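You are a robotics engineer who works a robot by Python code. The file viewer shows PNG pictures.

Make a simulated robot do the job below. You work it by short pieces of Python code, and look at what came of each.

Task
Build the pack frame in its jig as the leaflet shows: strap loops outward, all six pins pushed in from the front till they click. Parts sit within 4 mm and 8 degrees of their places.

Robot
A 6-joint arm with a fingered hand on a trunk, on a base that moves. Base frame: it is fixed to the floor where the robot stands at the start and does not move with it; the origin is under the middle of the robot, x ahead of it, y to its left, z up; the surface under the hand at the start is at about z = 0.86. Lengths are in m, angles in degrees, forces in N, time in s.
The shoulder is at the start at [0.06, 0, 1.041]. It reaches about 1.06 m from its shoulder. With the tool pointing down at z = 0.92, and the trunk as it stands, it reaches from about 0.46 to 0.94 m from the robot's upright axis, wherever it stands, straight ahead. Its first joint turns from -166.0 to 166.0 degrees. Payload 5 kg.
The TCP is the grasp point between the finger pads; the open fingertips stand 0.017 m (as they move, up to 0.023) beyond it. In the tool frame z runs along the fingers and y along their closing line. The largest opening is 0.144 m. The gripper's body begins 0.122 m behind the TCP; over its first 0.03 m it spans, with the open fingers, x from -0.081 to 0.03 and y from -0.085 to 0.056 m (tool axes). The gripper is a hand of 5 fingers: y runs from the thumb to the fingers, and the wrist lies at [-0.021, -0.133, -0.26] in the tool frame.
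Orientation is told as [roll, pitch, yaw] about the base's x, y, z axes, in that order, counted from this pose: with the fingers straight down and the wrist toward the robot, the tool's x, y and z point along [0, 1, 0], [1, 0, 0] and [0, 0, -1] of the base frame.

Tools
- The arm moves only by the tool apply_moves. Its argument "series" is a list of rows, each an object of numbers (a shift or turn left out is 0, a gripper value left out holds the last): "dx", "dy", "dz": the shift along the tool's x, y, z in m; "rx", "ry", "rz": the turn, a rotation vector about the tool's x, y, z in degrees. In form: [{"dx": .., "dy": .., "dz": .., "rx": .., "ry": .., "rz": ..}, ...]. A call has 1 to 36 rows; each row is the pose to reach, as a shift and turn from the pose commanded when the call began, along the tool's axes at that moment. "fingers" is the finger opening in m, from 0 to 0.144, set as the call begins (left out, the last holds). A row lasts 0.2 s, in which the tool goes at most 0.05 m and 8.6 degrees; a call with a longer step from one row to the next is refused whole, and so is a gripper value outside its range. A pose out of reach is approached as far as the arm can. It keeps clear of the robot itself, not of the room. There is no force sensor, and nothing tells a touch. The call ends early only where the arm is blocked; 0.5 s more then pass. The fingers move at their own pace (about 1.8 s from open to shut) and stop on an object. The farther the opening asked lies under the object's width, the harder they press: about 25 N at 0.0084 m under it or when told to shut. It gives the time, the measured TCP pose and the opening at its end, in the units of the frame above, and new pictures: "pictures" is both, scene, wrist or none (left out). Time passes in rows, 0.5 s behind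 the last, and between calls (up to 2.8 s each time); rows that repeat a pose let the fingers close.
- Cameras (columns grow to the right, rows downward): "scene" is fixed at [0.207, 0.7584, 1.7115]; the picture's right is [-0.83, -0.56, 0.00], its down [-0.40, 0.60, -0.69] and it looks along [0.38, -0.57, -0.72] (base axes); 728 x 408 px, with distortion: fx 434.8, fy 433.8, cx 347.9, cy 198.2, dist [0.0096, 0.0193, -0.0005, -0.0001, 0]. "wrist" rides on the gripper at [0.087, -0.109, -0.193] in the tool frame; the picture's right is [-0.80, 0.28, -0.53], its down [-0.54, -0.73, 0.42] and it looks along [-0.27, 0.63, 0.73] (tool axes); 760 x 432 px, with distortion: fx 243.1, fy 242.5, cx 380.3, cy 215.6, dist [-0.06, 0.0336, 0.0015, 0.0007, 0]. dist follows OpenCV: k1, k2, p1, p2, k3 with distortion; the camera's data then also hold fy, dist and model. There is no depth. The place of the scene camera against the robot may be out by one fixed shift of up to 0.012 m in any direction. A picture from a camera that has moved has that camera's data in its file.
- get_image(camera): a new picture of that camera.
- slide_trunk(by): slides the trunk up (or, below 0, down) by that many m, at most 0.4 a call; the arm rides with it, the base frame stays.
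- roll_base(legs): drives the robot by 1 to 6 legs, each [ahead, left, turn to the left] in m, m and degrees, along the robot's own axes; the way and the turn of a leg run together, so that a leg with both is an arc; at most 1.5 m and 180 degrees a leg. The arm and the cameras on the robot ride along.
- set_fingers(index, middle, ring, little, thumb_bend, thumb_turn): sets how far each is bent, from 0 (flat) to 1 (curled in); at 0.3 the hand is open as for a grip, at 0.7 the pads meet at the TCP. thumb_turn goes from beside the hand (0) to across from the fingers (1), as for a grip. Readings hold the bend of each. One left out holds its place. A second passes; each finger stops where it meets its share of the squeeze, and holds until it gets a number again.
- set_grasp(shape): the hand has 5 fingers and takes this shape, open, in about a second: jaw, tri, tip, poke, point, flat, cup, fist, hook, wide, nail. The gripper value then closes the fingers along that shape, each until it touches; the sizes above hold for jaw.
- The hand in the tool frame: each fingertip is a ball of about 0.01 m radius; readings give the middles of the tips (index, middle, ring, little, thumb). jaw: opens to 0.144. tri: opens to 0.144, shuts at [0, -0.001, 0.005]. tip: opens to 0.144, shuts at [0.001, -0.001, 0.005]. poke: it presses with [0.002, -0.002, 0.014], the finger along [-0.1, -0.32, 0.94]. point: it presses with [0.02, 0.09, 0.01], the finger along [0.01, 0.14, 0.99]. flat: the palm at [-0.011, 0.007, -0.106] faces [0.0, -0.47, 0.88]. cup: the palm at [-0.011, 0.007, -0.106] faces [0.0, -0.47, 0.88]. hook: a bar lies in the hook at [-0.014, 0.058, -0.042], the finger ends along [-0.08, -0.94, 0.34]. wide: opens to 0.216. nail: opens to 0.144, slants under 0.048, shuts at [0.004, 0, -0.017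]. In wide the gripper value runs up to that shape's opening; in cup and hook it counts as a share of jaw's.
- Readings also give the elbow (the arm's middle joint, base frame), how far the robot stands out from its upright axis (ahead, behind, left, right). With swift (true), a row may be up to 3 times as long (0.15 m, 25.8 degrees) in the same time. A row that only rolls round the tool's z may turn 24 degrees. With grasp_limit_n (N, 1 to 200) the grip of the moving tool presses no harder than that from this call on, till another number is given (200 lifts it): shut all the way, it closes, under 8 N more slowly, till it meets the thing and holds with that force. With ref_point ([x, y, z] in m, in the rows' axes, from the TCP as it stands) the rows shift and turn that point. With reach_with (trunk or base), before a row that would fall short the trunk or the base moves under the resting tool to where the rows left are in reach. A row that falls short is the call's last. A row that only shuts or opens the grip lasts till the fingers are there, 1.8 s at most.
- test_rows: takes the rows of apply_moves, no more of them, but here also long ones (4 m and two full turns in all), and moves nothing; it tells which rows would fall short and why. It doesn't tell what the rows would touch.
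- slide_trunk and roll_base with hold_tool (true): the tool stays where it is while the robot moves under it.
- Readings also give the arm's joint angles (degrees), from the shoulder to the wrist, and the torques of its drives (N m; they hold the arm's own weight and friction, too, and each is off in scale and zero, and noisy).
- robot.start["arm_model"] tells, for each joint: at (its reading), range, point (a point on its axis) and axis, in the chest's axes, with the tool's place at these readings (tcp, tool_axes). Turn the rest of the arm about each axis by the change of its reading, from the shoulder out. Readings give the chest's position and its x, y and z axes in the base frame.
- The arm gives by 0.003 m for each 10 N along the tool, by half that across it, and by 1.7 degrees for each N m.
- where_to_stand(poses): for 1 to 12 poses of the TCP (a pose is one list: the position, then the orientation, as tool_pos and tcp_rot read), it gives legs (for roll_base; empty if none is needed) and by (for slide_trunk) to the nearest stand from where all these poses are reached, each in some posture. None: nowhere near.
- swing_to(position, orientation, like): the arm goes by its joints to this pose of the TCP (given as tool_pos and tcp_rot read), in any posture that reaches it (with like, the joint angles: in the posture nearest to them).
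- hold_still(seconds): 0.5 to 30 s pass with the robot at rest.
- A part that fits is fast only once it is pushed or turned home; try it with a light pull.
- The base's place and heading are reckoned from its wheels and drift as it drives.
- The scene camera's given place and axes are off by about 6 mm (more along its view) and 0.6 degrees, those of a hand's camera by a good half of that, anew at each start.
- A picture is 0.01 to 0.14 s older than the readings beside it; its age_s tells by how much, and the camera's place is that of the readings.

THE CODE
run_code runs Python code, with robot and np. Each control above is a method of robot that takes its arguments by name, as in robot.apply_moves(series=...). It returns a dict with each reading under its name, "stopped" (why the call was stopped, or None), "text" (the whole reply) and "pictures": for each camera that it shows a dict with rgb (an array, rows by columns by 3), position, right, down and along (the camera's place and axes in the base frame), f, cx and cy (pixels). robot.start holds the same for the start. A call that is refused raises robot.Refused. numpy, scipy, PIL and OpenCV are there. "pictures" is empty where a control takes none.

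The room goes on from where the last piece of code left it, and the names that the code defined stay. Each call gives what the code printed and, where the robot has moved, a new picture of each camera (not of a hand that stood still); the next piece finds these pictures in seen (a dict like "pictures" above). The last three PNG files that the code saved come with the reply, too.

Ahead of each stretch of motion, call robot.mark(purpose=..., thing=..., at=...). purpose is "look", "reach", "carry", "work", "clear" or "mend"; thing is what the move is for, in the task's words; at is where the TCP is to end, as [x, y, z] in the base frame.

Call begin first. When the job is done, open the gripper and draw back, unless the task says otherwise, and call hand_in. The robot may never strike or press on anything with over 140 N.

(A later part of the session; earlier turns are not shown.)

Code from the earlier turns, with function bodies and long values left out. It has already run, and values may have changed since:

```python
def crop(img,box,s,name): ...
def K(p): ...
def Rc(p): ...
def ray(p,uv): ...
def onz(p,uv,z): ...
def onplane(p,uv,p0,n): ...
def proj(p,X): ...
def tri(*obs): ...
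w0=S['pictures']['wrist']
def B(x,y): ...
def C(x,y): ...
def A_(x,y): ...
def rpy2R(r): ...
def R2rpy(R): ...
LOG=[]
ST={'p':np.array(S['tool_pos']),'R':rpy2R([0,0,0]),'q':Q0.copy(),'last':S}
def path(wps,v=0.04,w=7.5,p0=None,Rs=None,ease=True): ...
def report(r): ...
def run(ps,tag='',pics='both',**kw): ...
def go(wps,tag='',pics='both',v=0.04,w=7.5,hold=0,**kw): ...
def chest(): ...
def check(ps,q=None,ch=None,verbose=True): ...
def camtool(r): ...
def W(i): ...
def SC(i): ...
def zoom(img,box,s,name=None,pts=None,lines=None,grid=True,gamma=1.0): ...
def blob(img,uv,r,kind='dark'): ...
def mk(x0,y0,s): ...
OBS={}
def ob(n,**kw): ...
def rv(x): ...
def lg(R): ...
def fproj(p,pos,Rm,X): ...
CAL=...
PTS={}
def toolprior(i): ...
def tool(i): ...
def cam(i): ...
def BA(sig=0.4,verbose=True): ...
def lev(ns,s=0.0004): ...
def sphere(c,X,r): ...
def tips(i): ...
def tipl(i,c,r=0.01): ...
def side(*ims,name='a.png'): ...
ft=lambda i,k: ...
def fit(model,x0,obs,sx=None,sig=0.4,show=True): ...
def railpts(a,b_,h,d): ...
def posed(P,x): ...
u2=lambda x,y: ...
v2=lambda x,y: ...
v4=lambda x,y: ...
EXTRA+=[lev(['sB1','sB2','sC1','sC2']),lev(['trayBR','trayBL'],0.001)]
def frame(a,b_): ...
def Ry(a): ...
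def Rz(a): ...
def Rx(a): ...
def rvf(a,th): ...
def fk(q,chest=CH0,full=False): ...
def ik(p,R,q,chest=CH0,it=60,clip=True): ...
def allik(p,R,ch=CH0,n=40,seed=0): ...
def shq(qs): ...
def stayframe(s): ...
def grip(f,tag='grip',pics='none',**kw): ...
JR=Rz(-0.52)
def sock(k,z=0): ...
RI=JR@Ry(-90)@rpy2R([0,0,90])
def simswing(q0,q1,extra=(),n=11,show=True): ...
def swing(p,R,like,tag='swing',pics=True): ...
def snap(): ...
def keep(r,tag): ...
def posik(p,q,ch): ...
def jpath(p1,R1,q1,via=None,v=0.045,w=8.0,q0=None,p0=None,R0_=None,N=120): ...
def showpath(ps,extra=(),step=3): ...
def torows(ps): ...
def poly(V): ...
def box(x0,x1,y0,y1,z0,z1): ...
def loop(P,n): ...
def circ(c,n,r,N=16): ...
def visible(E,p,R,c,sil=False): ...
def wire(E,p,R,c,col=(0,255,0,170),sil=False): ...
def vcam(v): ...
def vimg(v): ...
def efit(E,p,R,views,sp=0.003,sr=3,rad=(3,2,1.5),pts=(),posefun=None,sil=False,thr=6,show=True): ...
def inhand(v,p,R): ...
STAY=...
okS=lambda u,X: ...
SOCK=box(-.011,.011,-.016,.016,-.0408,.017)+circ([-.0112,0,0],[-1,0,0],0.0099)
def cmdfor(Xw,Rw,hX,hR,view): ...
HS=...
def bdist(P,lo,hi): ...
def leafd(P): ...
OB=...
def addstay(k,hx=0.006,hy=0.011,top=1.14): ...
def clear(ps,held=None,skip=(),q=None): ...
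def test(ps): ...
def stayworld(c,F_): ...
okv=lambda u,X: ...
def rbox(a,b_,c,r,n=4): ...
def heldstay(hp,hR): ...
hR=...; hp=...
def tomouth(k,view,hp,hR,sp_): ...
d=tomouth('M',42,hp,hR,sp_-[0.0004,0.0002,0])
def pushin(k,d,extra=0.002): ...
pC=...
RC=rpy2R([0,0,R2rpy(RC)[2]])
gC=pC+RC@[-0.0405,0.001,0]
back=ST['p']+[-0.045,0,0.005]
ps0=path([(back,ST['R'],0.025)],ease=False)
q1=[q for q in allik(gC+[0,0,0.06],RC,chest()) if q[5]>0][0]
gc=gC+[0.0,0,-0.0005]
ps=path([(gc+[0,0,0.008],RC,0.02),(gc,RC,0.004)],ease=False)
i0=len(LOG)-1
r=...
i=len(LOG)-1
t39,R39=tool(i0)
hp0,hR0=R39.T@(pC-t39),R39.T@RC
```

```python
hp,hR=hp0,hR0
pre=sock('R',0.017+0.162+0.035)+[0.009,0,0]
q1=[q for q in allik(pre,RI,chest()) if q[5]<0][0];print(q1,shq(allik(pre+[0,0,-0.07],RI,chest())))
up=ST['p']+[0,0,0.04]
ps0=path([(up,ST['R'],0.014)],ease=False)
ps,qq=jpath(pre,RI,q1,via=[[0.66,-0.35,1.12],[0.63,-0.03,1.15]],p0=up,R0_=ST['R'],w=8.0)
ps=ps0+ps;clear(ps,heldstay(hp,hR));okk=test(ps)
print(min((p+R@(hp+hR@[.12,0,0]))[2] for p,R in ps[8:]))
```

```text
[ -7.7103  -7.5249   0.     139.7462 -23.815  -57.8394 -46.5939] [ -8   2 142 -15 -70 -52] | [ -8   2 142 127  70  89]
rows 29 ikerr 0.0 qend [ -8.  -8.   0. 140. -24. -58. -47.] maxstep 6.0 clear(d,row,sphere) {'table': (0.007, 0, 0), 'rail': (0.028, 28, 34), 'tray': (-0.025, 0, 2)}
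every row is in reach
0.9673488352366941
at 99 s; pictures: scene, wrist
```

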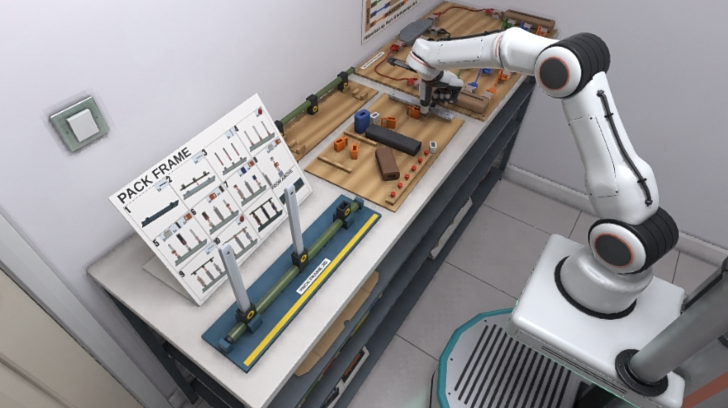

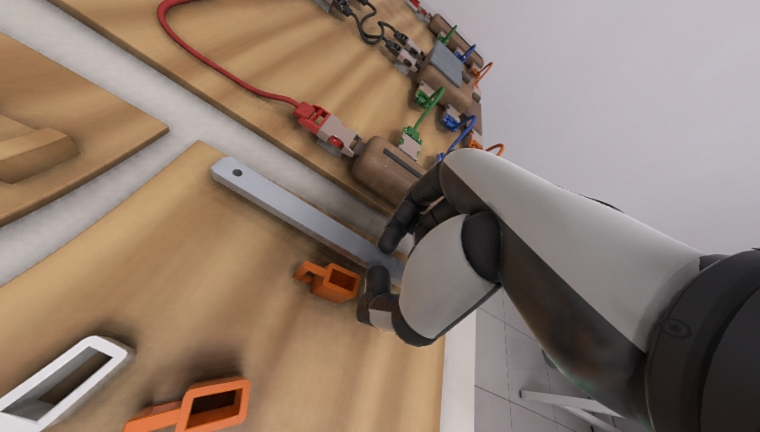

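```python
robot.mark(purpose='carry',thing='third stay',at=(sock('R')+[0.009,0,0.145]).tolist())
r=run(ps,'toR');i=len(LOG)-1
hp,hR=efit(STAY,hp0,hR0,[(i,lambda u,X:X[0]>0.0),(f'S{i}',lambda u,X:X[0]<-0.08)],posefun=inhand,sil=True,sp=0.001,sr=1.5,rad=(4,3,2,1.5))
sp_,sR_=efit(SOCK,sock('R')+[0.0007,0.0007,0.0005],JR,[(i,lambda u,X:X[2]>-0.012)],sp=0.001,sr=0.3);print(sp_)
pw,Rw=inhand(i,hp,hR);print(hp,np.degrees(lg(hR)),'tip',pw+Rw@[0.12,0,0],'rot err',np.degrees(lg(Rw@RI.T)))
side(zoom(W(i)['rgb'],(110,70,400,300),4,gamma=.7,lines=wire(STAY,pw,Rw,cam(i))+wire(SOCK,sp_,sR_,cam(i))),zoom(SC(i)['rgb'],(315,100,375,230),6,lines=wire(STAY,pw,Rw,cam('S'))))
```

```text
#50 t=105.7 stop=None pos=[0.642, 0.1736, 1.1298] rot=[-89.7, -0.1, 89.3] err_mm=[-0.6 -0.   0.6] err_deg=[ 0.1   0.3  -0.18] open=0.0135 q=[-7.5, -7.9, 0.0, 139.7, -24.3, -57.3, -46.2] tq=[0.36, -14.83, 0.69, -15.92, 1.22, -2.42, 0.12] chest=[0.0, 0.0004, 1.0404]
efit [(50, 101, 0.19), ('S50', 11, 0.18)] d [-0.   1.2  1.4] [ 1.26 -1.78  0.33] sd [0.36 0.3  0.49] [1.24 0.27 0.18] []
efit [(50, 120, 0.23)] d [ 1.   0.7 -0.2] [-0.08  0.22  0.21] sd [0.47 0.29 0.3 ] [0.24 0.25 0.25] []
[0.6353 0.175  0.9155]
[ 0.0418 -0.0015 -0.009 ] [ 1.3691 -1.5719  0.297 ] tip [0.6351 0.1735 0.967 ] rot err [ 0.3508 -1.2927 -1.5684]
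at 106 s; pictures: scene, wrist, a.png
```

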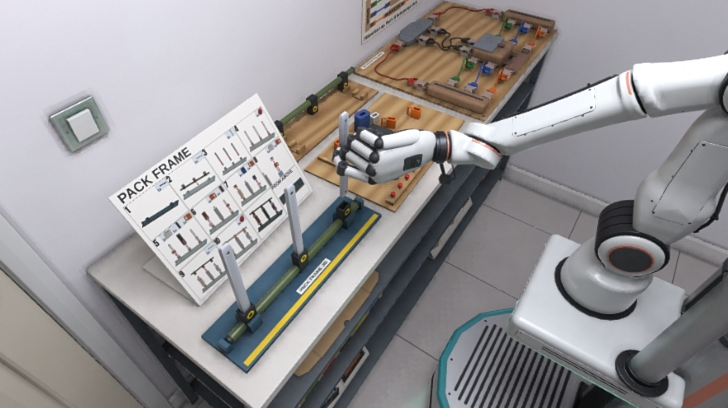

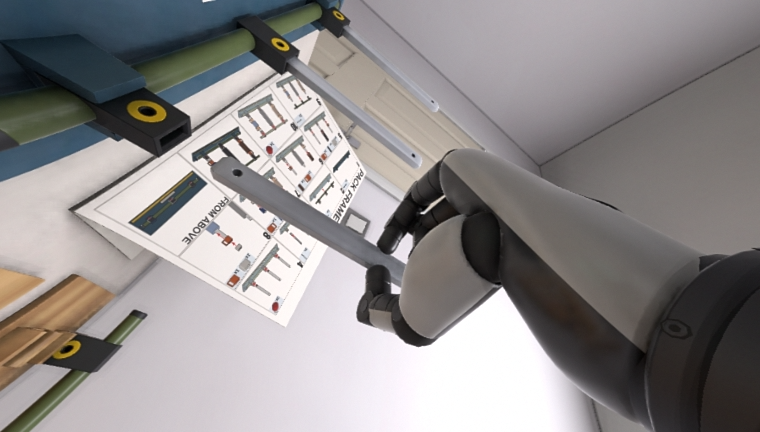

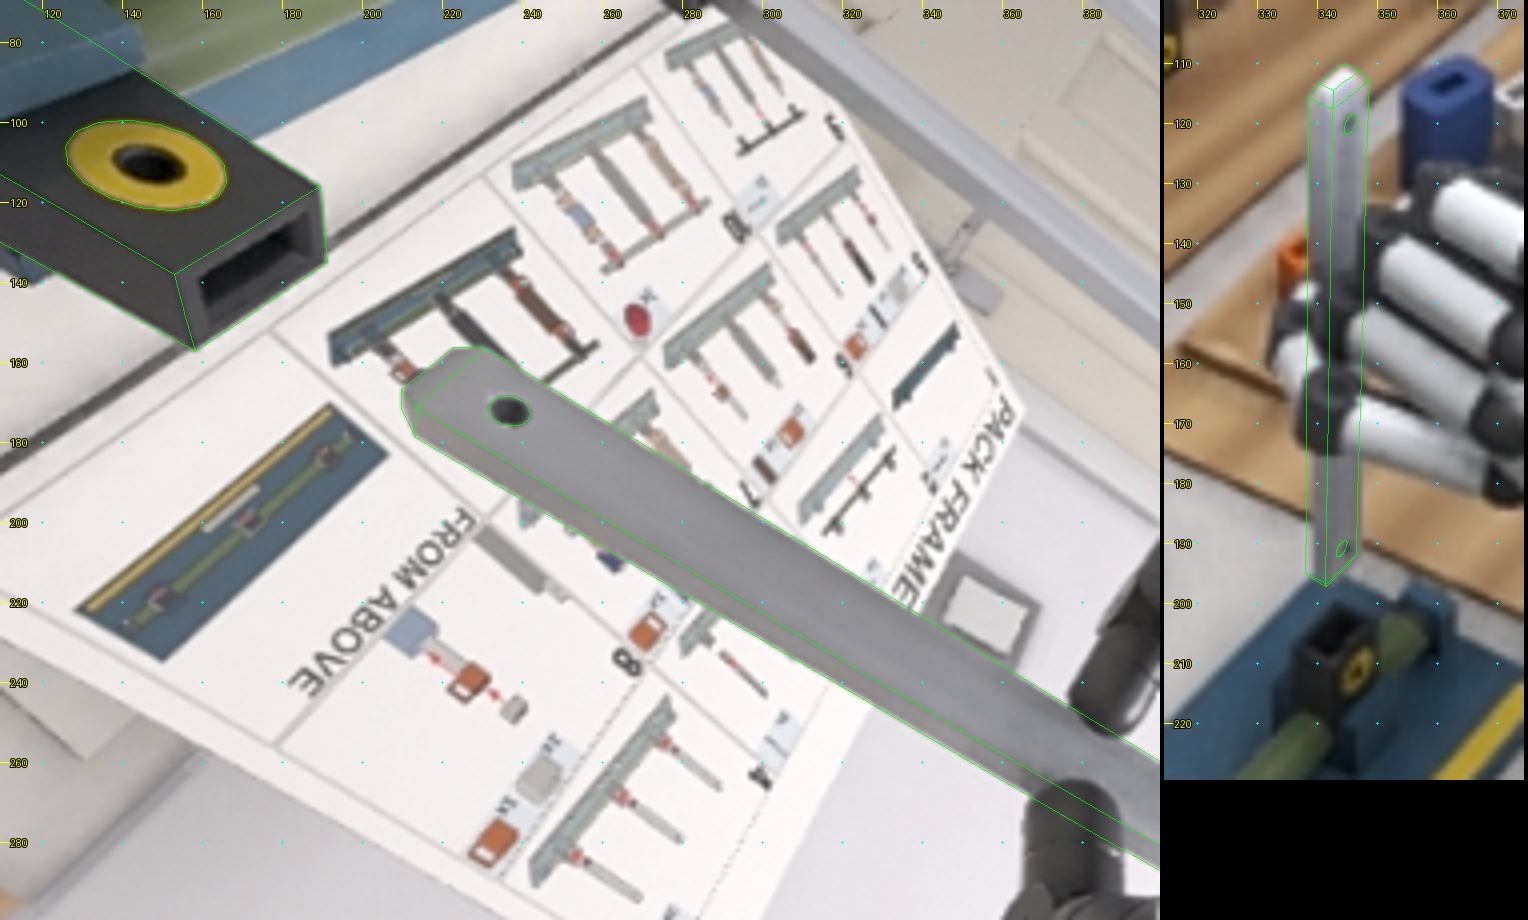

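```python
d=tomouth('R',50,hp,hR,sp_-[0.0004,0.0002,0])
if np.hypot(d[0],d[1])<0.0025: pushin('R',d)
```

```text
#51 t=106.9 stop=None pos=[0.6464, 0.1766, 1.0999] rot=[-88.4, 0.4, 91.0] err_mm=[0.4 0.5 1.4] err_deg=[-0.05  0.3  -0.05] open=0.0135 q=[-6.6, -3.8, 0.0, 139.7, -24.8, -61.1, -45.6] tq=[0.09, -15.19, 0.49, -15.37, 1.28, -2.29, 0.09] chest=[0.0001, 0.0004, 1.0404]
efit [(51, 82, 0.17)] d [-0.   0.   0.2] [ 0.06 -0.09  0.16] sd [0.27 0.29 0.41] [0.39 0.32 0.21] []
efit [(51, 97, 0.25)] d [1.4 0.7 0.9] [0.14 0.07 0.03] sd [0.53 0.34 0.33] [0.19 0.19 0.19] []
socket [0.6354 0.1749 0.9164] tip [0.6358 0.175  0.9376] diff mm [ 0.3687  0.1897 21.1932] [ 0.1209 -0.0687  0.0425]
#52 t=108.7 stop=None pos=[0.6455, 0.1746, 1.0605] rot=[-88.6, 0.3, 90.9] err_mm=[-0.1 -1.3  2.2] err_deg=[ 0.06  0.11 -0.15] open=0.0138 q=[-6.6, 1.9, 0.0, 141.1, -19.3, -67.9, -49.1] tq=[-0.4, -14.28, 0.62, -11.43, 0.83, -1.46, 0.24] chest=[-0.0002, 0.0003, 1.0404]
tip [0.6349 0.174  0.8987]
at 109 s; pictures: scene, wrist, a.png
```

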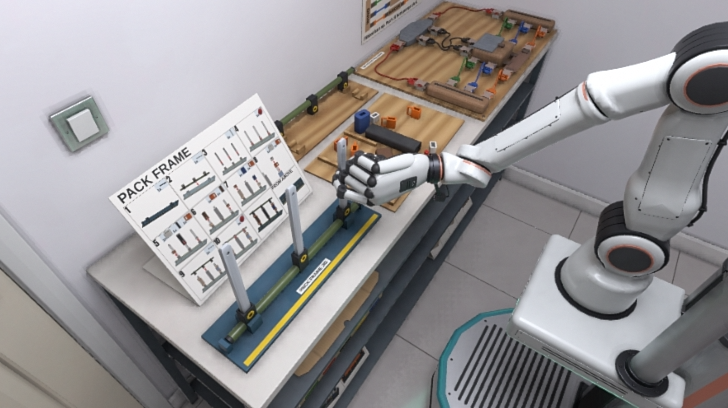

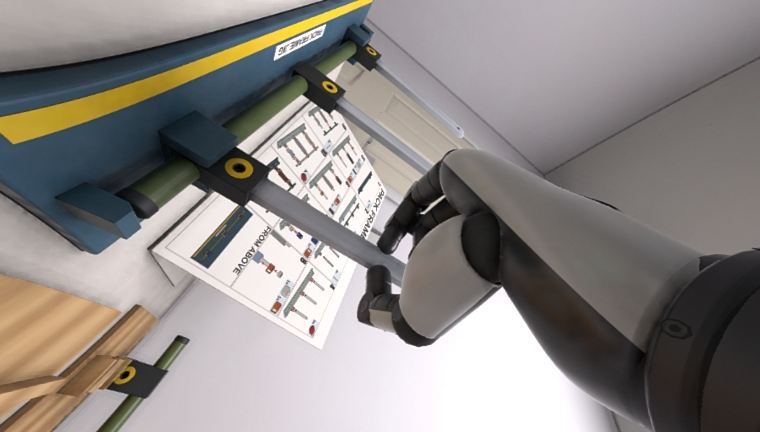

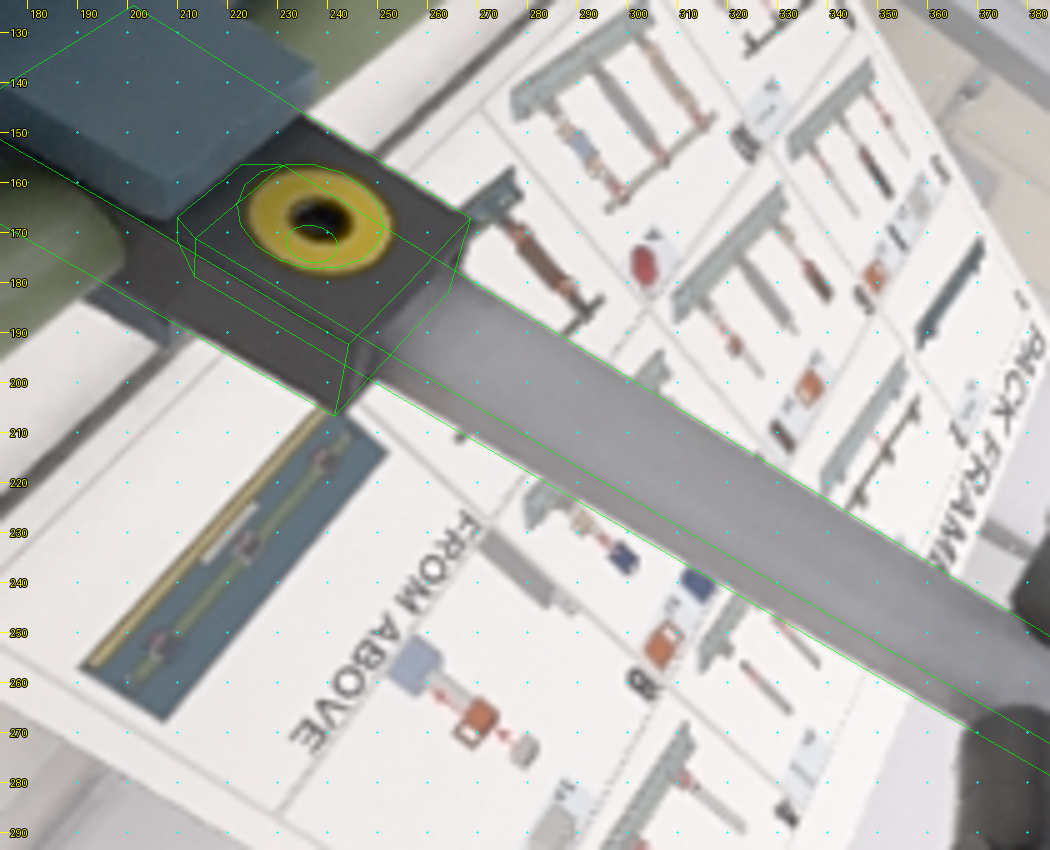

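```python
addstay('R')
side(zoom(W(8)['rgb'],(380,368,440,412),12,gamma=.8),zoom(W(14)['rgb'],(428,318,490,352),12,gamma=.8))
side(zoom(W(15)['rgb'],(425,320,465,362),14,gamma=.8),zoom(W(29)['rgb'],(402,398,445,432),14,gamma=.8),name='b.png')
print({n:PTS[n] for n in PTS if n.startswith('pin')})
```

```text
{'pin1': array([0.5709, 0.036 , 0.8929]), 'pin2': array([ 0.5721, -0.004 ,  0.8929]), 'pin3': array([ 0.5732, -0.0441,  0.8929]), 'pin4': array([ 0.5742, -0.0841,  0.8929]), 'pin5': array([ 0.5753, -0.1241,  0.8929]), 'pin6': array([ 0.5763, -0.164 ,  0.8929])}
at 109 s; pictures: a.png, b.png
```

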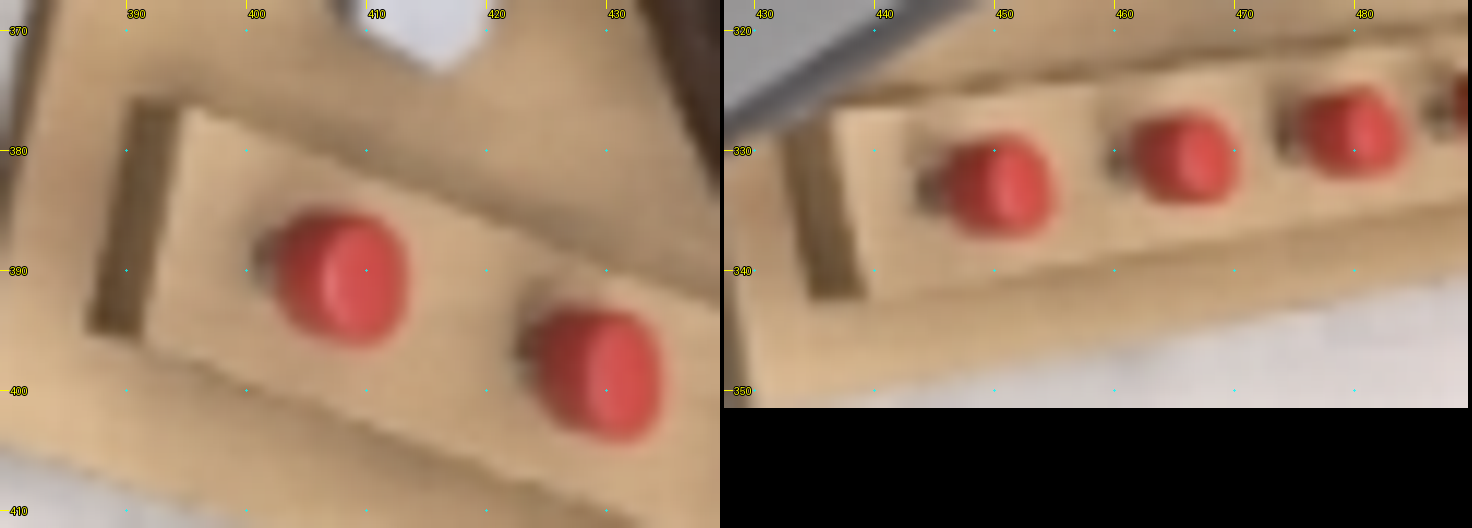

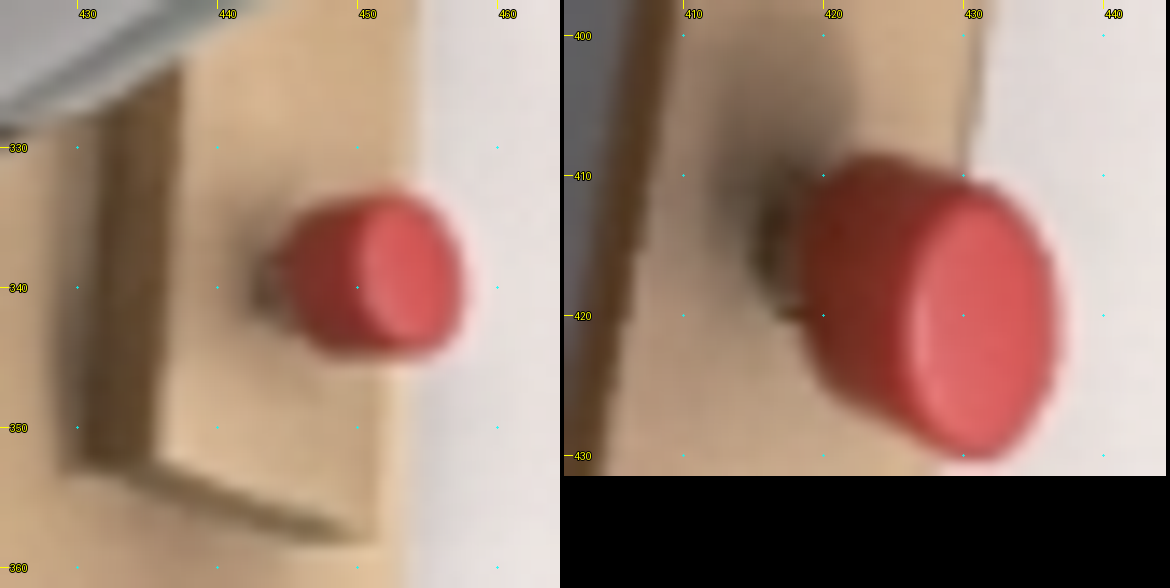

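```python
a8=mk(380,368,12);a14=lambda x,y:mk(428,318,12)(x-724,y);a15=mk(425,320,14);a29=lambda x,y:mk(402,398,14)(x-564,y)
ob('p1top',w8=a8(365,279),w14=a14(1023,188),w15=a15(412,272));ob('p2top',w8=a8(624,376),w14=a14(1209,160))
ob('hBLt',w8=a8(182,106),w14=a14(833,108),w15=a15(152,461));ob('hBLb',w8=a8(130,99),w15=a15(70,470));ob('hFLt',w8=a8(141,340),w14=a14(865,298),w15=a15(375,541));ob('hFLb',w8=a8(86,332),w14=a14(810,300))
for n in['p1top','p2top','hBLt','hBLb','hFLt','hFLb']: PTS[n],e=tri(*[(cam(v),u) for v,u in OBS[n].items()]);print(n,PTS[n],e)
def cyl(r,z0,z1,N=20,r1=None): return poly([[rr*np.cos(t),rr*np.sin(t),z] for z,rr in((z0,r),(z1,r1 or r)) for t in np.arange(N)*2*np.pi/N])
def onvert(c,u,X):
    d=ray(c,u);o=np.array(c['position']);t=((X[:2]-o[:2])@d[:2])/(d[:2]@d[:2]);return o+t*d
X=PTS['p1top']
for v,u in[(8,a8(273,262)),(14,a14(944,187)),(15,a15(280,285))]:
    c=cam(v);d=X[:2]-c['position'][:2];d/=np.linalg.norm(d);print('head bottom',onvert(c,u,X-0.0065*np.r_[d,0]))
for v,u in[(8,a8(250,258)),(14,a14(915,187)),(15,a15(250,290))]:
    c=cam(v);d=X[:2]-c['position'][:2];d/=np.linalg.norm(d);print('shaft bottom',onvert(c,u,X-0.003*np.r_[d,0]))
print('dia',np.linalg.norm(onz(cam(8),a8(360,211),X[2])-onz(cam(8),a8(360,347),X[2])),np.linalg.norm(onz(cam(29),a29(978,183),X[2])-onz(cam(29),a29(978,461),X[2])),onz(cam(29),a29(985,322),X[2]))
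HEAD=cyl(0.0065,-0.012,0)
side(zoom(W(8)['rgb'],(380,368,440,412),12,gamma=.8,lines=wire(HEAD,X,np.eye(3),cam(8),sil=True)),zoom(W(15)['rgb'],(425,320,465,362),14,gamma=.8,lines=wire(HEAD,X,np.eye(3),cam(15),sil=True)))
c=cam(43);print([onplane(c,u,sock('M')-[0.0105,0,0],[1,0,0]) for u in[(215.8,157),(229.3,159),(222,153.5),(223,162.8)]])
```

```text
p1top [0.5707 0.0358 0.8958] [array([0.1, 0.2]), array([-0.2, -0.2]), array([ 0.2, -0. ])]
p2top [ 0.5715 -0.0009  0.8989] [array([-0.,  0.]), array([ 0., -0.])]
hBLt [0.5827 0.0531 0.8787] [array([ 0.3, -0.4]), array([-0.3,  0.3]), array([ 0.2, -0.1])]
hBLb [0.5825 0.0531 0.8666] [array([-0.1, -0.1]), array([ 0.1, -0.2])]
hFLt [0.5588 0.0525 0.8786] [array([-0.1, -0.1]), array([-0.2, -0.1]), array([ 0.3, -0.2])]
hFLb [0.5585 0.0525 0.8679] [array([ 0.1, -0.2]), array([-0.1,  0.2])]
head bottom [0.57   0.0423 0.8867]
head bottom [0.5715 0.0423 0.8876]
head bottom [0.5769 0.0379 0.886 ]
shaft bottom [0.5705 0.0388 0.8774]
shaft bottom [0.5719 0.0388 0.8787]
shaft bottom [0.5737 0.0366 0.8777]
dia 0.012860937877867577 0.012644092559665088 [ 0.5748 -0.1647  0.8958]
[array([0.6246, 0.3422, 0.9129]), array([0.6246, 0.347 , 0.9204]), array([0.6246, 0.3478, 0.9138]), array([0.6246, 0.341 , 0.9195])]
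at 109 s; pictures: a.png
```

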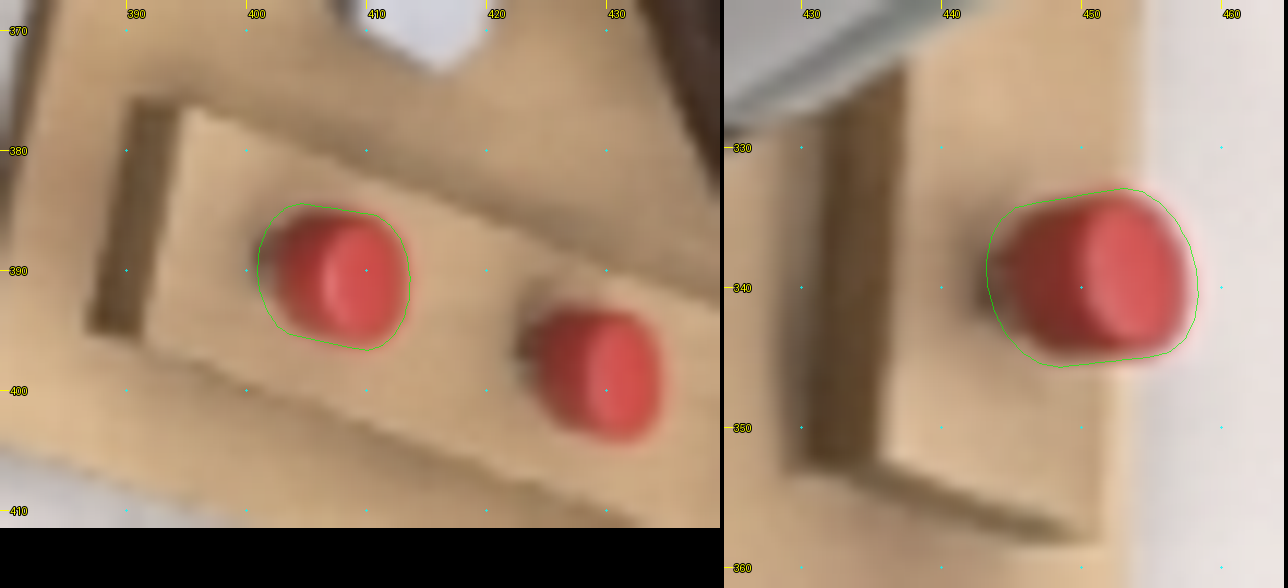

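```python
for n in['p1top','p2top','hBLt','hBLb','hFLt','hFLb']: OBS.pop(n)
def wtool(X): return fproj(w0,CAL['mt'],CAL['mR'],np.array(X,float))
print('tri pin',wtool([[0,-0.0035,z] for z in(0.004,0.012,0.032)]),'thumb',wtool([0,-0.019,0.004]))
HT=HS.copy();HT[0,:3]=[0.002,0.016,0.005];HT[1,:3]=[-0.014,-0.003,-0.07];HT[2,:3]=[0,-0.017,0.004];HT[3,:3]=[0.006,0.035,-0.028];HT[4,:3]=[-0.014,0.03,-0.055];HT[5,:3]=[0.01,0.043,-0.06];HT[17,:3]=[0,-0.034,-0.025];HT[18,:3]=[0.003,-0.048,-0.06]
def Rpin(a,phi):
    """pin along +X; phi=0: tool x up"""
    return JR@Rx(phi)@Ry(a)@Ry(-90)@rpy2R([0,0,-90])
for a in(35,45,55):
  print('a',a,'tip px',wtool(np.array([0,0,0.005])+0.025*np.array([np.sin(np.radians(a)),0,np.cos(np.radians(a))])))
  for phi in(-30,0,20,40,60):
    R=Rpin(a,phi);out=[]
    for k in'RL':
        p=sock(k)+[-0.011-0.016,0,0]-R@[0,0,0.005];Pp=p+HT[:,:3]@R.T
        qs=[q for q in allik(p,R,n=14) if q[5]>0];out.append(shq(qs))
    print('  phi',phi,'z',R[:,2].round(2),'y',R[:,1].round(2),out,'table %.3f'%(OB['table'](Pp)-HT[:,3]).min(),'stay %.3f'%(OB['stayL'](Pp)-HT[:,3]).min())
```

```text
tri pin [[373.6342 268.6974]
 [369.5437 270.7842]
 [360.1454 275.5729]] thumb [[368.7198 282.8881]]
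a 35 tip px [[352.8504 264.5747]]
  phi -30 z [ 0.82 -0.29 -0.5 ] y [-0.01 -0.87  0.5 ] ['[ -48   37  114 -115  108  161]', ''] table 0.027 stay 0.009
  phi 0 z [ 0.82 -0.01 -0.57] y [-0.01 -1.    0.  ] ['[ -44   22  122  -97   79 -176]X', '[-64  62  51 -96 114 147]'] table 0.019 stay 0.010
  phi 20 z [ 0.82  0.19 -0.54] y [-0.01 -0.94 -0.34] ['[ -39   13  128  -89   58 -162]', '[-62  49  68 -79  91 174]X'] table 0.008 stay 0.010
  phi 40 z [ 0.82  0.36 -0.44] y [-0.01 -0.77 -0.64] ['[ -31    5  134  -84   35 -147]', '[ -59   39   83  -69   66 -163]'] table -0.000 stay 0.009
  phi 60 z [ 0.82  0.49 -0.29] y [-0.   -0.5  -0.87] ['[ -22    2  139 -103   11 -110]', '[ -56   32   97  -68   41 -137]'] table -0.005 stay 0.009
a 45 tip px [[351.3715 262.2471]]
  phi -30 z [ 0.7  -0.36 -0.61] y [-0.01 -0.87  0.5 ] ['[ -48   36  108 -108  108  149]', ''] table 0.027 stay 0.009
  phi 0 z [ 0.71 -0.01 -0.71] y [-0.01 -1.    0.  ] ['[-42  19 118 -87  77 169]', '[-62  63  44 -91 117 134]'] table 0.036 stay 0.009
  phi 20 z [ 0.71  0.24 -0.66] y [-0.01 -0.94 -0.34] ['[-35  10 124 -75  54 178]X', '[-59  47  67 -71  89 162]'] table 0.024 stay 0.009
  phi 40 z [ 0.71  0.45 -0.54] y [-0.01 -0.77 -0.64] ['[ -26    4  131  -60   29 -178]X', '[ -56   36   84  -58   61 -177]X'] table 0.012 stay 0.009
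  phi 60 z [ 0.71  0.61 -0.35] y [-0.   -0.5  -0.87] ['[-15   2 136  14   7 124]', '[ -51   29   99  -52   33 -157]'] table 0.004 stay 0.009
a 55 tip px [[350.5332 259.9699]]
  phi -30 z [ 0.57 -0.41 -0.71] y [-0.01 -0.87  0.5 ] ['[ -46   36  101 -102  110  136]', ''] table 0.027 stay 0.009
  phi 0 z [ 0.57 -0.01 -0.82] y [-0.01 -1.    0.  ] ['[-39  19 112 -78  78 152]', '[-60  67  32 -90 126 117]'] table 0.036 stay 0.009
  phi 20 z [ 0.58  0.27 -0.77] y [-0.01 -0.94 -0.34] ['[-31  10 119 -61  55 156]', '[-56  47  62 -63  91 148]'] table 0.032 stay 0.009
  phi 40 z [ 0.58  0.52 -0.63] y [-0.01 -0.77 -0.64] ['[-21   4 126 -35  32 147]', '[-52  35  83 -46  60 165]'] table 0.025 stay 0.009
  phi 60 z [ 0.58  0.7  -0.41] y [-0.   -0.5  -0.87] ['[-10   3 131  29  21  91]', '[-47  27  98 -29  30 174]X'] table 0.011 stay 0.008
at 109 s; pictures: none, as the robot has not moved
```

```python
APIN=50
def Rpick(a,yaw=0): return Rz(yaw)@Rx(-a)@rpy2R([0,0,0])
Rk=Rpick(APIN);print(Rk,Rk.T@[0,0,-1])
PINS=[np.array([PTS[f'pin{k}'][0]-0.0004,PTS[f'pin{k}'][1]-0.0002,0.8958]) for k in range(1,7)]
for yaw in(0,15):
  for k in(0,2,5):
    R=Rpick(APIN,yaw);p=PINS[k]+[0,0,-0.004]-R@[0.001,-0.001,0.005];Pp=p+HT[:,:3]@R.T
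    print(yaw,k,shq([q for q in allik(p,R,n=14) if q[5]>0]),{n:round(float((f(Pp)-HT[:,3]).min()),3) for n,f in OB.items() if n in('table','stayR','rail')})
for phi in(0,10,20):
  R=Rpin(APIN,phi)
  for dz in(0,0.206):
    print(phi,dz,[shq([q for q in allik(sock(k,dz)+[-0.035,0,0],R,n=14) if q[5]>0]) for k in'RML'])
```

```text
[[ 0.      1.      0.    ]
 [ 0.6428  0.     -0.766 ]
 [-0.766   0.     -0.6428]] [0.766  0.     0.6428]
0 0 [-31  18 122 -97  69  50] {'table': 0.012, 'rail': -0.006, 'stayR': 0.022}
0 2 [ -21   13  128 -103   61   54] {'table': 0.012, 'rail': 0.037, 'stayR': 0.089}
0 5 [  -4   11  132 -114   48   60] {'table': 0.012, 'rail': 0.131, 'stayR': 0.169}
15 0 [ -29   10  133 -108   56   57] {'table': 0.012, 'rail': -0.001, 'stayR': 0.038}
15 2 [ -17    6  138 -117   48   63] {'table': 0.012, 'rail': 0.044, 'stayR': 0.098}
15 5 [   3    5  140 -138   36   76] {'table': 0.012, 'rail': 0.15, 'stayR': 0.212}
0 0 ['[-41  19 116 -82  77 161]', '[-53  36  89 -80  94 152]', '[-61  63  41 -89 120 128]']
0 0.206 ['[-41   5 103 -83  96 129]', '[-53  25  75 -89 115 123]', '']
10 0 ['[-38  14 119 -75  66 165]', '[-51  30  95 -72  82 160]', '[-60  54  54 -76 104 144]']
10 0.206 ['[-38   1 104 -72  88 133]', '[-51  20  80 -78 105 131]', '[ -60   58   19 -101  140  100]']
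20 0 ['[-34  10 123 -68  54 168]', '[-49  25 101 -65  70 166]', '[-58  47  65 -66  89 156]']
20 0.206 ['[-34  -3 106 -62  79 135]', '[-49  15  85 -68  94 138]', '[-58  44  41 -79 118 125]']
at 109 s; pictures: none, as the robot has not moved
```

```python
def raild(P):
    d=bdist(P,[0.622,0.098,0.86],[0.649,0.59,0.895])
    for k in'LMR':
        c=sock(k);d=np.minimum(d,bdist(P,c-[0.011,0.016,0.05],c+[0.012,0.016,0.018]))
        if k!='M':d=np.minimum(d,bdist(P,c-[0.022,0.016,0.05],c+[0.022,0.016,-0.012]))
    return d
OB['rail']=raild
HS0=HS.copy()
TIPC=np.array([0.001,-0.001,0.005])
Rk=Rpick(APIN,8);gp=PINS[0]+[0,0,-0.0045]-Rk@TIPC;pre=gp+[0,0,0.07]
robot.mark(purpose='clear',thing='third stay',at=(ST['p']+[-0.03,0,0]).tolist())
r=grip(0.036,'relR')
back=ST['p']+[-0.036,0,0.02]
ps0=path([(back,ST['R'],0.02)],ease=False)
q1=[q for q in allik(pre,Rk,chest()) if q[5]>0][0];print(q1)
for via in([[0.59,0.03,1.1]],):
    ps,qq=jpath(pre,Rk,q1,via=via,p0=back,R0_=ST['R'],w=8.3)
    ps=ps0+ps;qs=clear(ps);print(qs[:,3].max(),test(ps))
showpath(ps,step=2)
```

```text
#53 t=110.3 stop=None pos=[0.645, 0.1759, 1.0587] rot=[-88.5, 0.4, 90.9] err_mm=[-0.6  0.   0.4] err_deg=[-0.05  0.2  -0.15] open=0.0364 q=[-6.5, 2.0, 0.0, 141.1, -19.3, -67.9, -49.1] tq=[-0.09, -17.05, 0.77, -13.38, 1.13, -2.41, 0.1] chest=[0.0001, 0.0004, 1.0404]
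   tips [0.0039, 0.0289, -0.0159] [-0.0129, -0.0058, -0.0669] [0.0026, -0.0288, -0.0189]
[-30.0105   5.5914   0.     125.4962 -95.0035  63.4655  40.4285]
rows 17 ikerr 0.0 qend [-30.   6.   0. 125. -95.  63.  40.] maxstep 10.0 clear(d,row,sphere) {'tray': (0.042, 16, 0), 'stayR': (0.002, 4, 1)}
every row is in reach
146.20474682614812 True
0 [0.634 0.176 1.065] z [ 1.    0.02 -0.02] held  hand minz 0.965 maxx 0.649
2 [0.61  0.176 1.078] z [ 1.    0.02 -0.02] held  hand minz 0.979 maxx 0.625
4 [0.605 0.143 1.081] z [ 0.98 -0.07 -0.19] held  hand minz 1.011 maxx 0.620
6 [0.599 0.107 1.078] z [ 0.89 -0.21 -0.4 ] held  hand minz 1.052 maxx 0.612
8 [0.593 0.08  1.068] z [ 0.76 -0.34 -0.56] held  hand minz 1.060 maxx 0.604
10 [0.587 0.059 1.051] z [ 0.58 -0.47 -0.67] held  hand minz 1.041 maxx 0.596
12 [0.581 0.046 1.027] z [ 0.38 -0.59 -0.71] held  hand minz 1.016 maxx 0.613
14 [0.576 0.039 0.995] z [ 0.21 -0.69 -0.69] held  hand minz 0.984 maxx 0.620
16 [0.571 0.039 0.965] z [ 0.11 -0.76 -0.64] held  hand minz 0.956 maxx 0.616
at 110 s; pictures: scene, wrist
```

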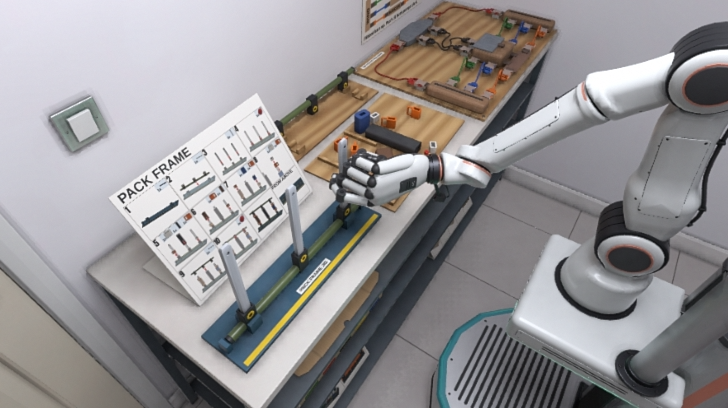

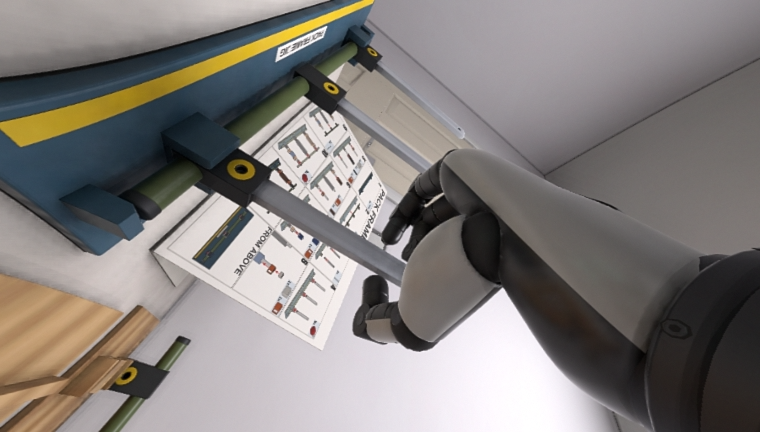

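```python
robot.mark(purpose='reach',thing='first pin',at=gp.tolist())
r=run(ps,'overP1',pics='none')
r=keep(robot.set_grasp(shape='tip'),'tip');print(r['fingertips'])
r=run([(pre+[0,0,-0.005*k],Rk) for k in range(1,9)],'nearP1',fingers=0.024,grasp_limit_n=12);print(r['fingertips'])
i=len(LOG)-1
HEAD=cyl(0.006,-0.0095,0)
zoom(W(i)['rgb'],(270,170,430,330),8,'a.png',gamma=.8,lines=tipl(i,cam(i))+sum([wire(HEAD,P,np.eye(3),cam(i),sil=True) for P in PINS],[]))
```

```text
#54 t=114.2 stop=None pos=[0.5698, 0.039, 0.9654] rot=[-50.0, 0.0, 7.9] err_mm=[-1.3 -0.1  0.1] err_deg=[-0.  -0.  -0.1] open=0.0364 q=[-30.0, 5.3, 0.0, 125.8, -95.0, 63.5, 40.5] tq=[0.18, -18.33, 0.66, -14.19, -2.08, 0.62, 0.01] chest=[0.0002, 0.0006, 1.0404]
[[-0.0004, 0.0799, 0.0031], [-0.0131, -0.0052, -0.0669], [-0.036, -0.0105, -0.0782], [-0.0521, -0.0111, -0.0878], [0.0007, -0.0797, 0.0042]]
#56 t=117.2 stop=None pos=[0.57, 0.0393, 0.9267] rot=[-50.0, 0.0, 8.1] err_mm=[-1.1  0.2  1.4] err_deg=[0.  0.  0.1] open=0.0326 q=[-29.9, 9.4, 0.0, 127.4, -98.8, 62.1, 47.8] tq=[-0.04, -18.62, 0.6, -12.71, -1.97, 0.96, 0.14] chest=[0.0002, 0.0006, 1.0404]
[[0.0008, 0.021, 0.0052], [-0.0127, -0.0048, -0.0692], [-0.0352, -0.0102, -0.08], [-0.0512, -0.011, -0.0893], [0.0004, -0.0254, 0.0029]]
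at 117 s; pictures: scene, wrist, a.png
```

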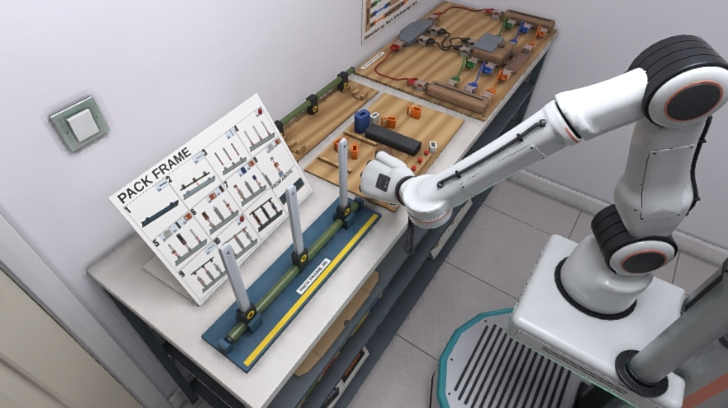

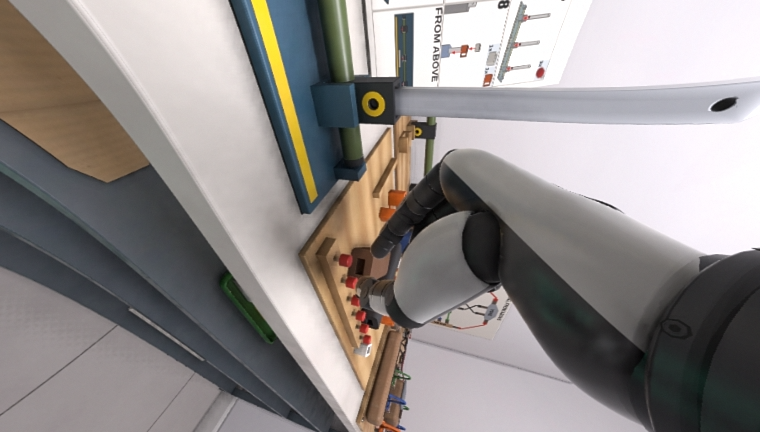

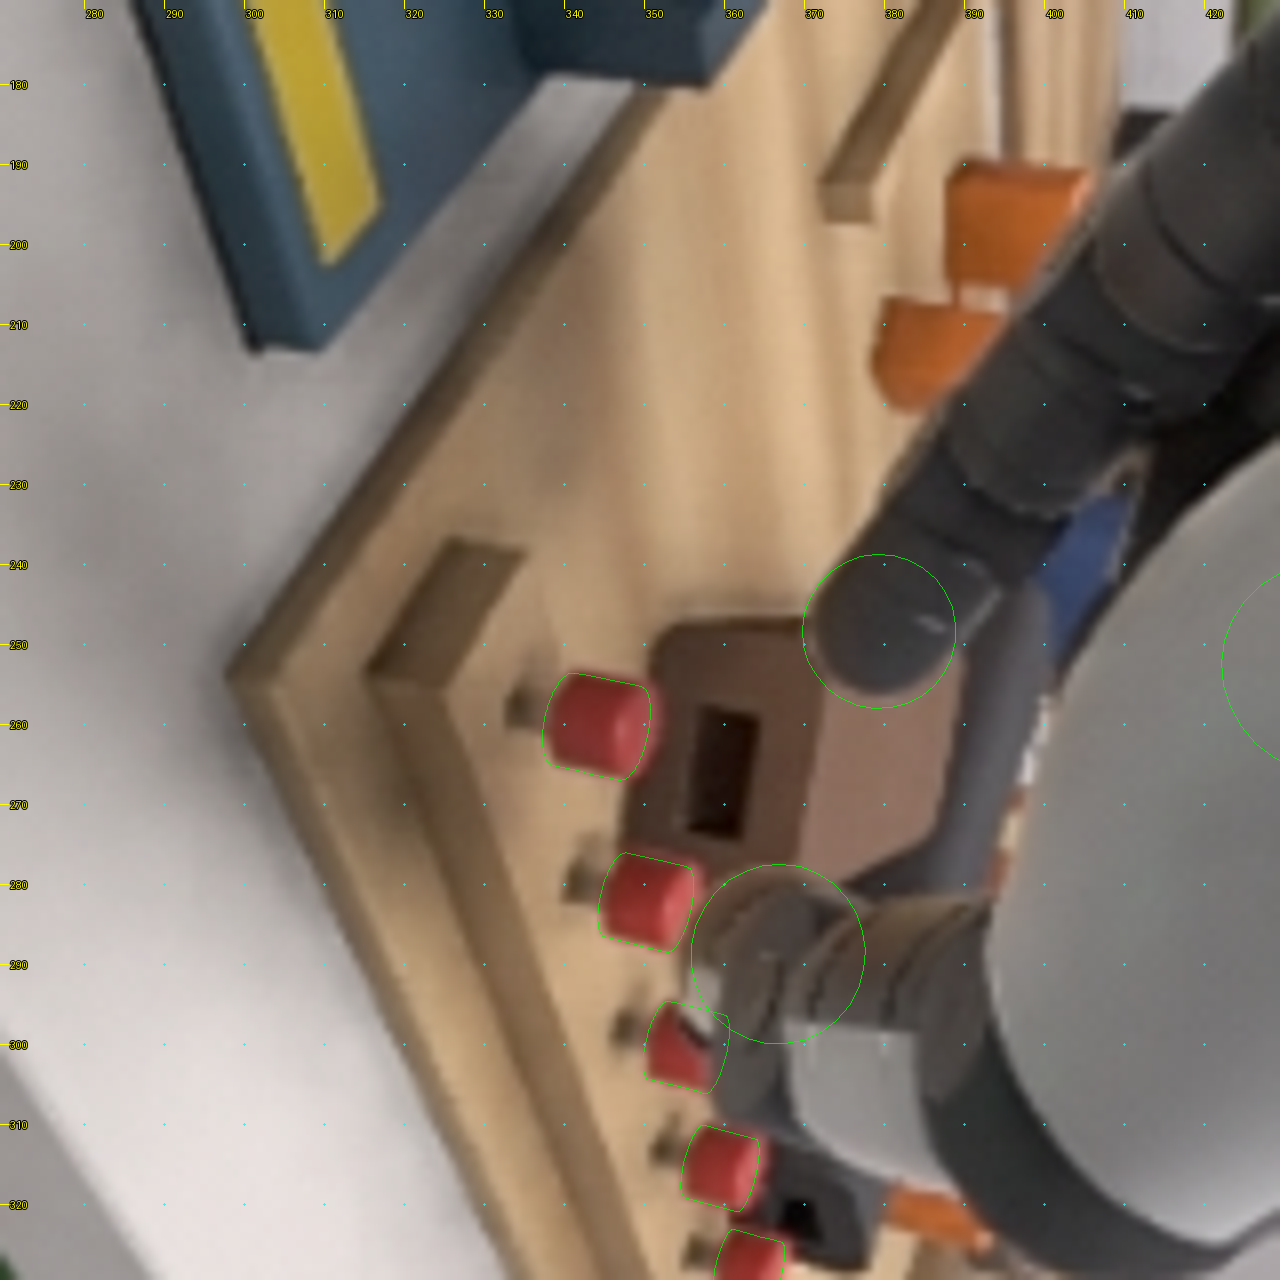

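```python
g=mk(270,170,8);w56=W(56)['rgb']
ob('yRB',w56=g(383,208));ob('yRF',w56=g(327,267));ob('jFRb',w56=g(250,353))
ob('hBLt',w8=a8(182,106),w14=a14(833,108),w15=a15(152,461),w56=g(529,551));ob('hFLt',w8=a8(141,340),w14=a14(865,298),w15=a15(375,541),w56=g(441,691));ob('hFLb',w8=a8(86,332),w14=a14(810,300),w56=g(365,674))
ob('J3',w56=blob(w56,(373.5,103),16,'yellow'),w50=blob(W(50)['rgb'],(146.5,110.5),24,'yellow'),w52=blob(W(52)['rgb'],(238.5,167.5),18,'yellow'),S=blob(SC(15)['rgb'],(348,210),4,'yellow'))
ob('J2',w50=blob(W(50)['rgb'],(281,44),12,'yellow'),w52=blob(W(52)['rgb'],(330,88),11,'yellow'),w42=blob(W(42)['rgb'],(168.5,124),22,'yellow'),w43=blob(W(43)['rgb'],(222.5,158),18,'yellow'))
ob('J1',w50=blob(W(50)['rgb'],(339,15),7,'yellow'),w52=blob(W(52)['rgb'],(371,52),6,'yellow'),w42=blob(W(42)['rgb'],(292,54),10,'yellow'),w43=blob(W(43)['rgb'],(319,81),9,'yellow'))
ob('sB2',w23=blob(W(23)['rgb'],(226.3,208.2),6));ob('sC2',w23=blob(W(23)['rgb'],(272.7,153.4),4),w46=blob(W(46)['rgb'],(230.5,206),5));ob('trayBR',w23=(250.3,124.3))
OBS['trayFL'].pop(14);OBS['trayFL'].pop(15);OBS['jBRt'].pop(15)
EXTRA.append(lambda P:[(np.linalg.norm(P['J1']-P['J2'])-0.17)/0.0003,(np.linalg.norm(P['J3']-P['J2'])-0.17)/0.0003,*((P['J1']+P['J3']-2*P['J2'])/0.0003)])
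BA(verbose=False)
for n in['J1','J2','J3','hFLt','hBLt','hFLb','pin1','pin6']:print(n,PTS[n])
HEAD=cyl(0.006,-0.0098,0)
for k in range(2): print(efit(HEAD,PINS[k],np.eye(3),[(56,None)],sp=0.0007,sr=0.5,sil=True)[0])
```

```text
cost 109.4 scene [ 9.5068 -1.2531  7.0071] [0.3149 0.1474 0.66  ] mount [-0.5331 -3.1149 -2.276 ] +- [0.4152 0.4122 0.3861] [0.0599 0.088  0.3225] off [-0.1516  0.0722  0.1999]
tobs W [0.4 0.1]
tobs W [-0.6 -0.1]
tobs W [ 1.5 -0.1]
tobs W [-0.2  0.7]
tobs W [-0.4  0.6]
tobs W [-0.4  0.6]
tobs 0 [-0.4  0.2]
tobs 0 [0.  0.2]
tobs 1 [-0.5 -0.1]
tobs 1 [-0.6 -0.5]
tobs 1 [-0.2  0.6]
S n 49 rms 0.26 [] 
0 n 35 rms 0.22 [] (array([ 0.3, -0.2,  0.3]), array([-0.03, -0.  , -0.08]))
1 n 35 rms 0.19 [] (array([ 0.2, -0.6,  0.8]), array([-0.08,  0.06, -0.08]))
2 n 26 rms 0.16 [] (array([-1.1, -0.2,  0. ]), array([0.02, 0.5 , 0.06]))
4 n 21 rms 0.23 [] (array([ 0. ,  1.3, -0.3]), array([0.03, 0.05, 0.16]))
7 n 11 rms 0.35 [] (array([ 0.8, -0.5,  0.3]), array([-0.09, -0.01, -0.2 ]))
8 n 14 rms 0.27 [] (array([-0.8, -1.8,  1.1]), array([ 0.17,  0.09, -0.08]))
9 n 13 rms 0.24 [] (array([-1.8, -2.5,  0.5]), array([-0.04,  0.12, -0.16]))
10 n 7 rms 0.31 [] (array([-0.6, -1. ,  8.9]), array([ 0.01, -0.11, -0.38]))
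12 n 12 rms 0.24 [] (array([-1.1,  1.6,  2.8]), array([ 0.21, -0.04, -0.14]))
14 n 8 rms 0.2 [] (array([-1.9, -0.1,  2.5]), array([-0.03, -0.04,  0.01]))
15 n 17 rms 0.24 [] (array([ 0.6, -1.1, -0. ]), array([-0.14,  0.02, -0.01]))
19 n 10 rms 0.26 [] (array([-2.2,  0.1,  0.8]), array([-0.29,  0.16, -0.  ]))
23 n 3 rms 0.1 [] (array([-1. , -1.9,  3. ]), array([ 0.08,  0.37, -0.09]))
42 n 2 rms 0.27 [] (array([-1.7,  1.1,  1.8]), array([ 0.02, -0.08,  0.01]))
43 n 2 rms 0.19 [] (array([-1. ,  0.2, -0.1]), array([-0.17, -0.11,  0.09]))
46 n 1 rms 0.16 [] (array([-1.3, -1. ,  0.8]), array([-0.08,  0.18,  0.01]))
50 n 3 rms 0.06 [] (array([-1.1,  0.6, -0.6]), array([ 0.07,  0.29, -0.19]))
52 n 3 rms 0.14 [] (array([-1.2, -0.1,  1.6]), array([ 0.11,  0.09, -0.23]))
56 n 7 rms 0.16 [] (array([-0.3, -0.2,  0.3]), array([-0.08,  0.  ,  0.05]))
J1 [0.6251 0.5136 0.9167]
J2 [0.6236 0.3436 0.9165]
J3 [0.6222 0.1736 0.9166]
hFLt [0.5583 0.0524 0.8782]
hBLt [0.5823 0.0529 0.8785]
hFLb [0.5583 0.0526 0.8677]
pin1 [0.5707 0.0362 0.8932]
pin6 [ 0.576  -0.1638  0.8932]
efit [(56, 17, 0.11)] d [ 0.1 -0.1  0.4] [-0.01 -0.01  0.  ] sd [0.44 0.55 0.3 ] [0.5 0.5 0.5] []
[0.5706 0.0357 0.8962]
efit [(56, 14, 0.25)] d [ 0.1 -0.1  0.3] [ 0.02 -0.01 -0.  ] sd [0.49 0.61 0.33] [0.5 0.5 0.5] []
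[ 0.5718 -0.0043  0.8961]
at 117 s; pictures: none, as the robot has not moved
```

```python
JC=np.array([0.6348,0.3436,0.9166]);JR=Rz(-0.5)
PINS=[np.array([PTS[f'pin{k}'][0]-0.0001,PTS[f'pin{k}'][1]-0.0003,0.8963]) for k in range(1,7)]
TIPC=np.array([0.0006,-0.0015,0.0042])
pc,Rcm=cmdfor(PINS[0]+[0,0,-0.0047],Rk,TIPC,np.eye(3),56)
r=go([(pc+[0,0,0.006],Rcm,0.012),(pc,Rcm,0.005)],'atP1',pics='wrist');print(r['fingertips']);i=len(LOG)-1
t,R=tool(i);print('pin in tool',R.T@(PINS[0]+[0,0,-0.0049]-t))
ph=efit(HEAD,PINS[0],np.eye(3),[(i,lambda u,X:u[1]<268)],sp=0.0007,sr=0.5,sil=True)[0];print(R.T@(ph+[0,0,-0.0049]-t))
zoom(W(i)['rgb'],(320,215,420,315),10,'a.png',gamma=.8,lines=tipl(i,cam(i))+sum([wire(HEAD,P,np.eye(3),cam(i),sil=True) for P in PINS],[]))
```

```text
#57 t=118.6 stop=None pos=[0.5712, 0.039, 0.8949] rot=[-50.0, 0.1, 8.1] err_mm=[-0.8 -0.1  0.5] err_deg=[-0.09  0.1   0.15] open=0.0246 q=[-29.9, 13.5, 0.0, 127.9, -102.0, 61.5, 53.7] tq=[-0.31, -20.03, 0.61, -12.2, -1.87, 1.35, 0.12] chest=[0.0003, 0.0007, 1.0403]
[[0.0015, 0.0222, 0.006], [-0.0125, -0.0055, -0.0668], [-0.0352, -0.0095, -0.0778], [-0.0517, -0.0123, -0.0876], [0.0009, -0.0229, 0.0041]]
pin in tool [ 0.0004 -0.0019  0.0044]
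efit [(57, 9, 0.1)] d [-0.4 -0.4  0.3] [-0.02  0.01 -0.  ] sd [0.49 0.57 0.29] [0.5 0.5 0.5] []
[-0.0001 -0.0023  0.0044]
at 119 s; pictures: scene, wrist, a.png
```

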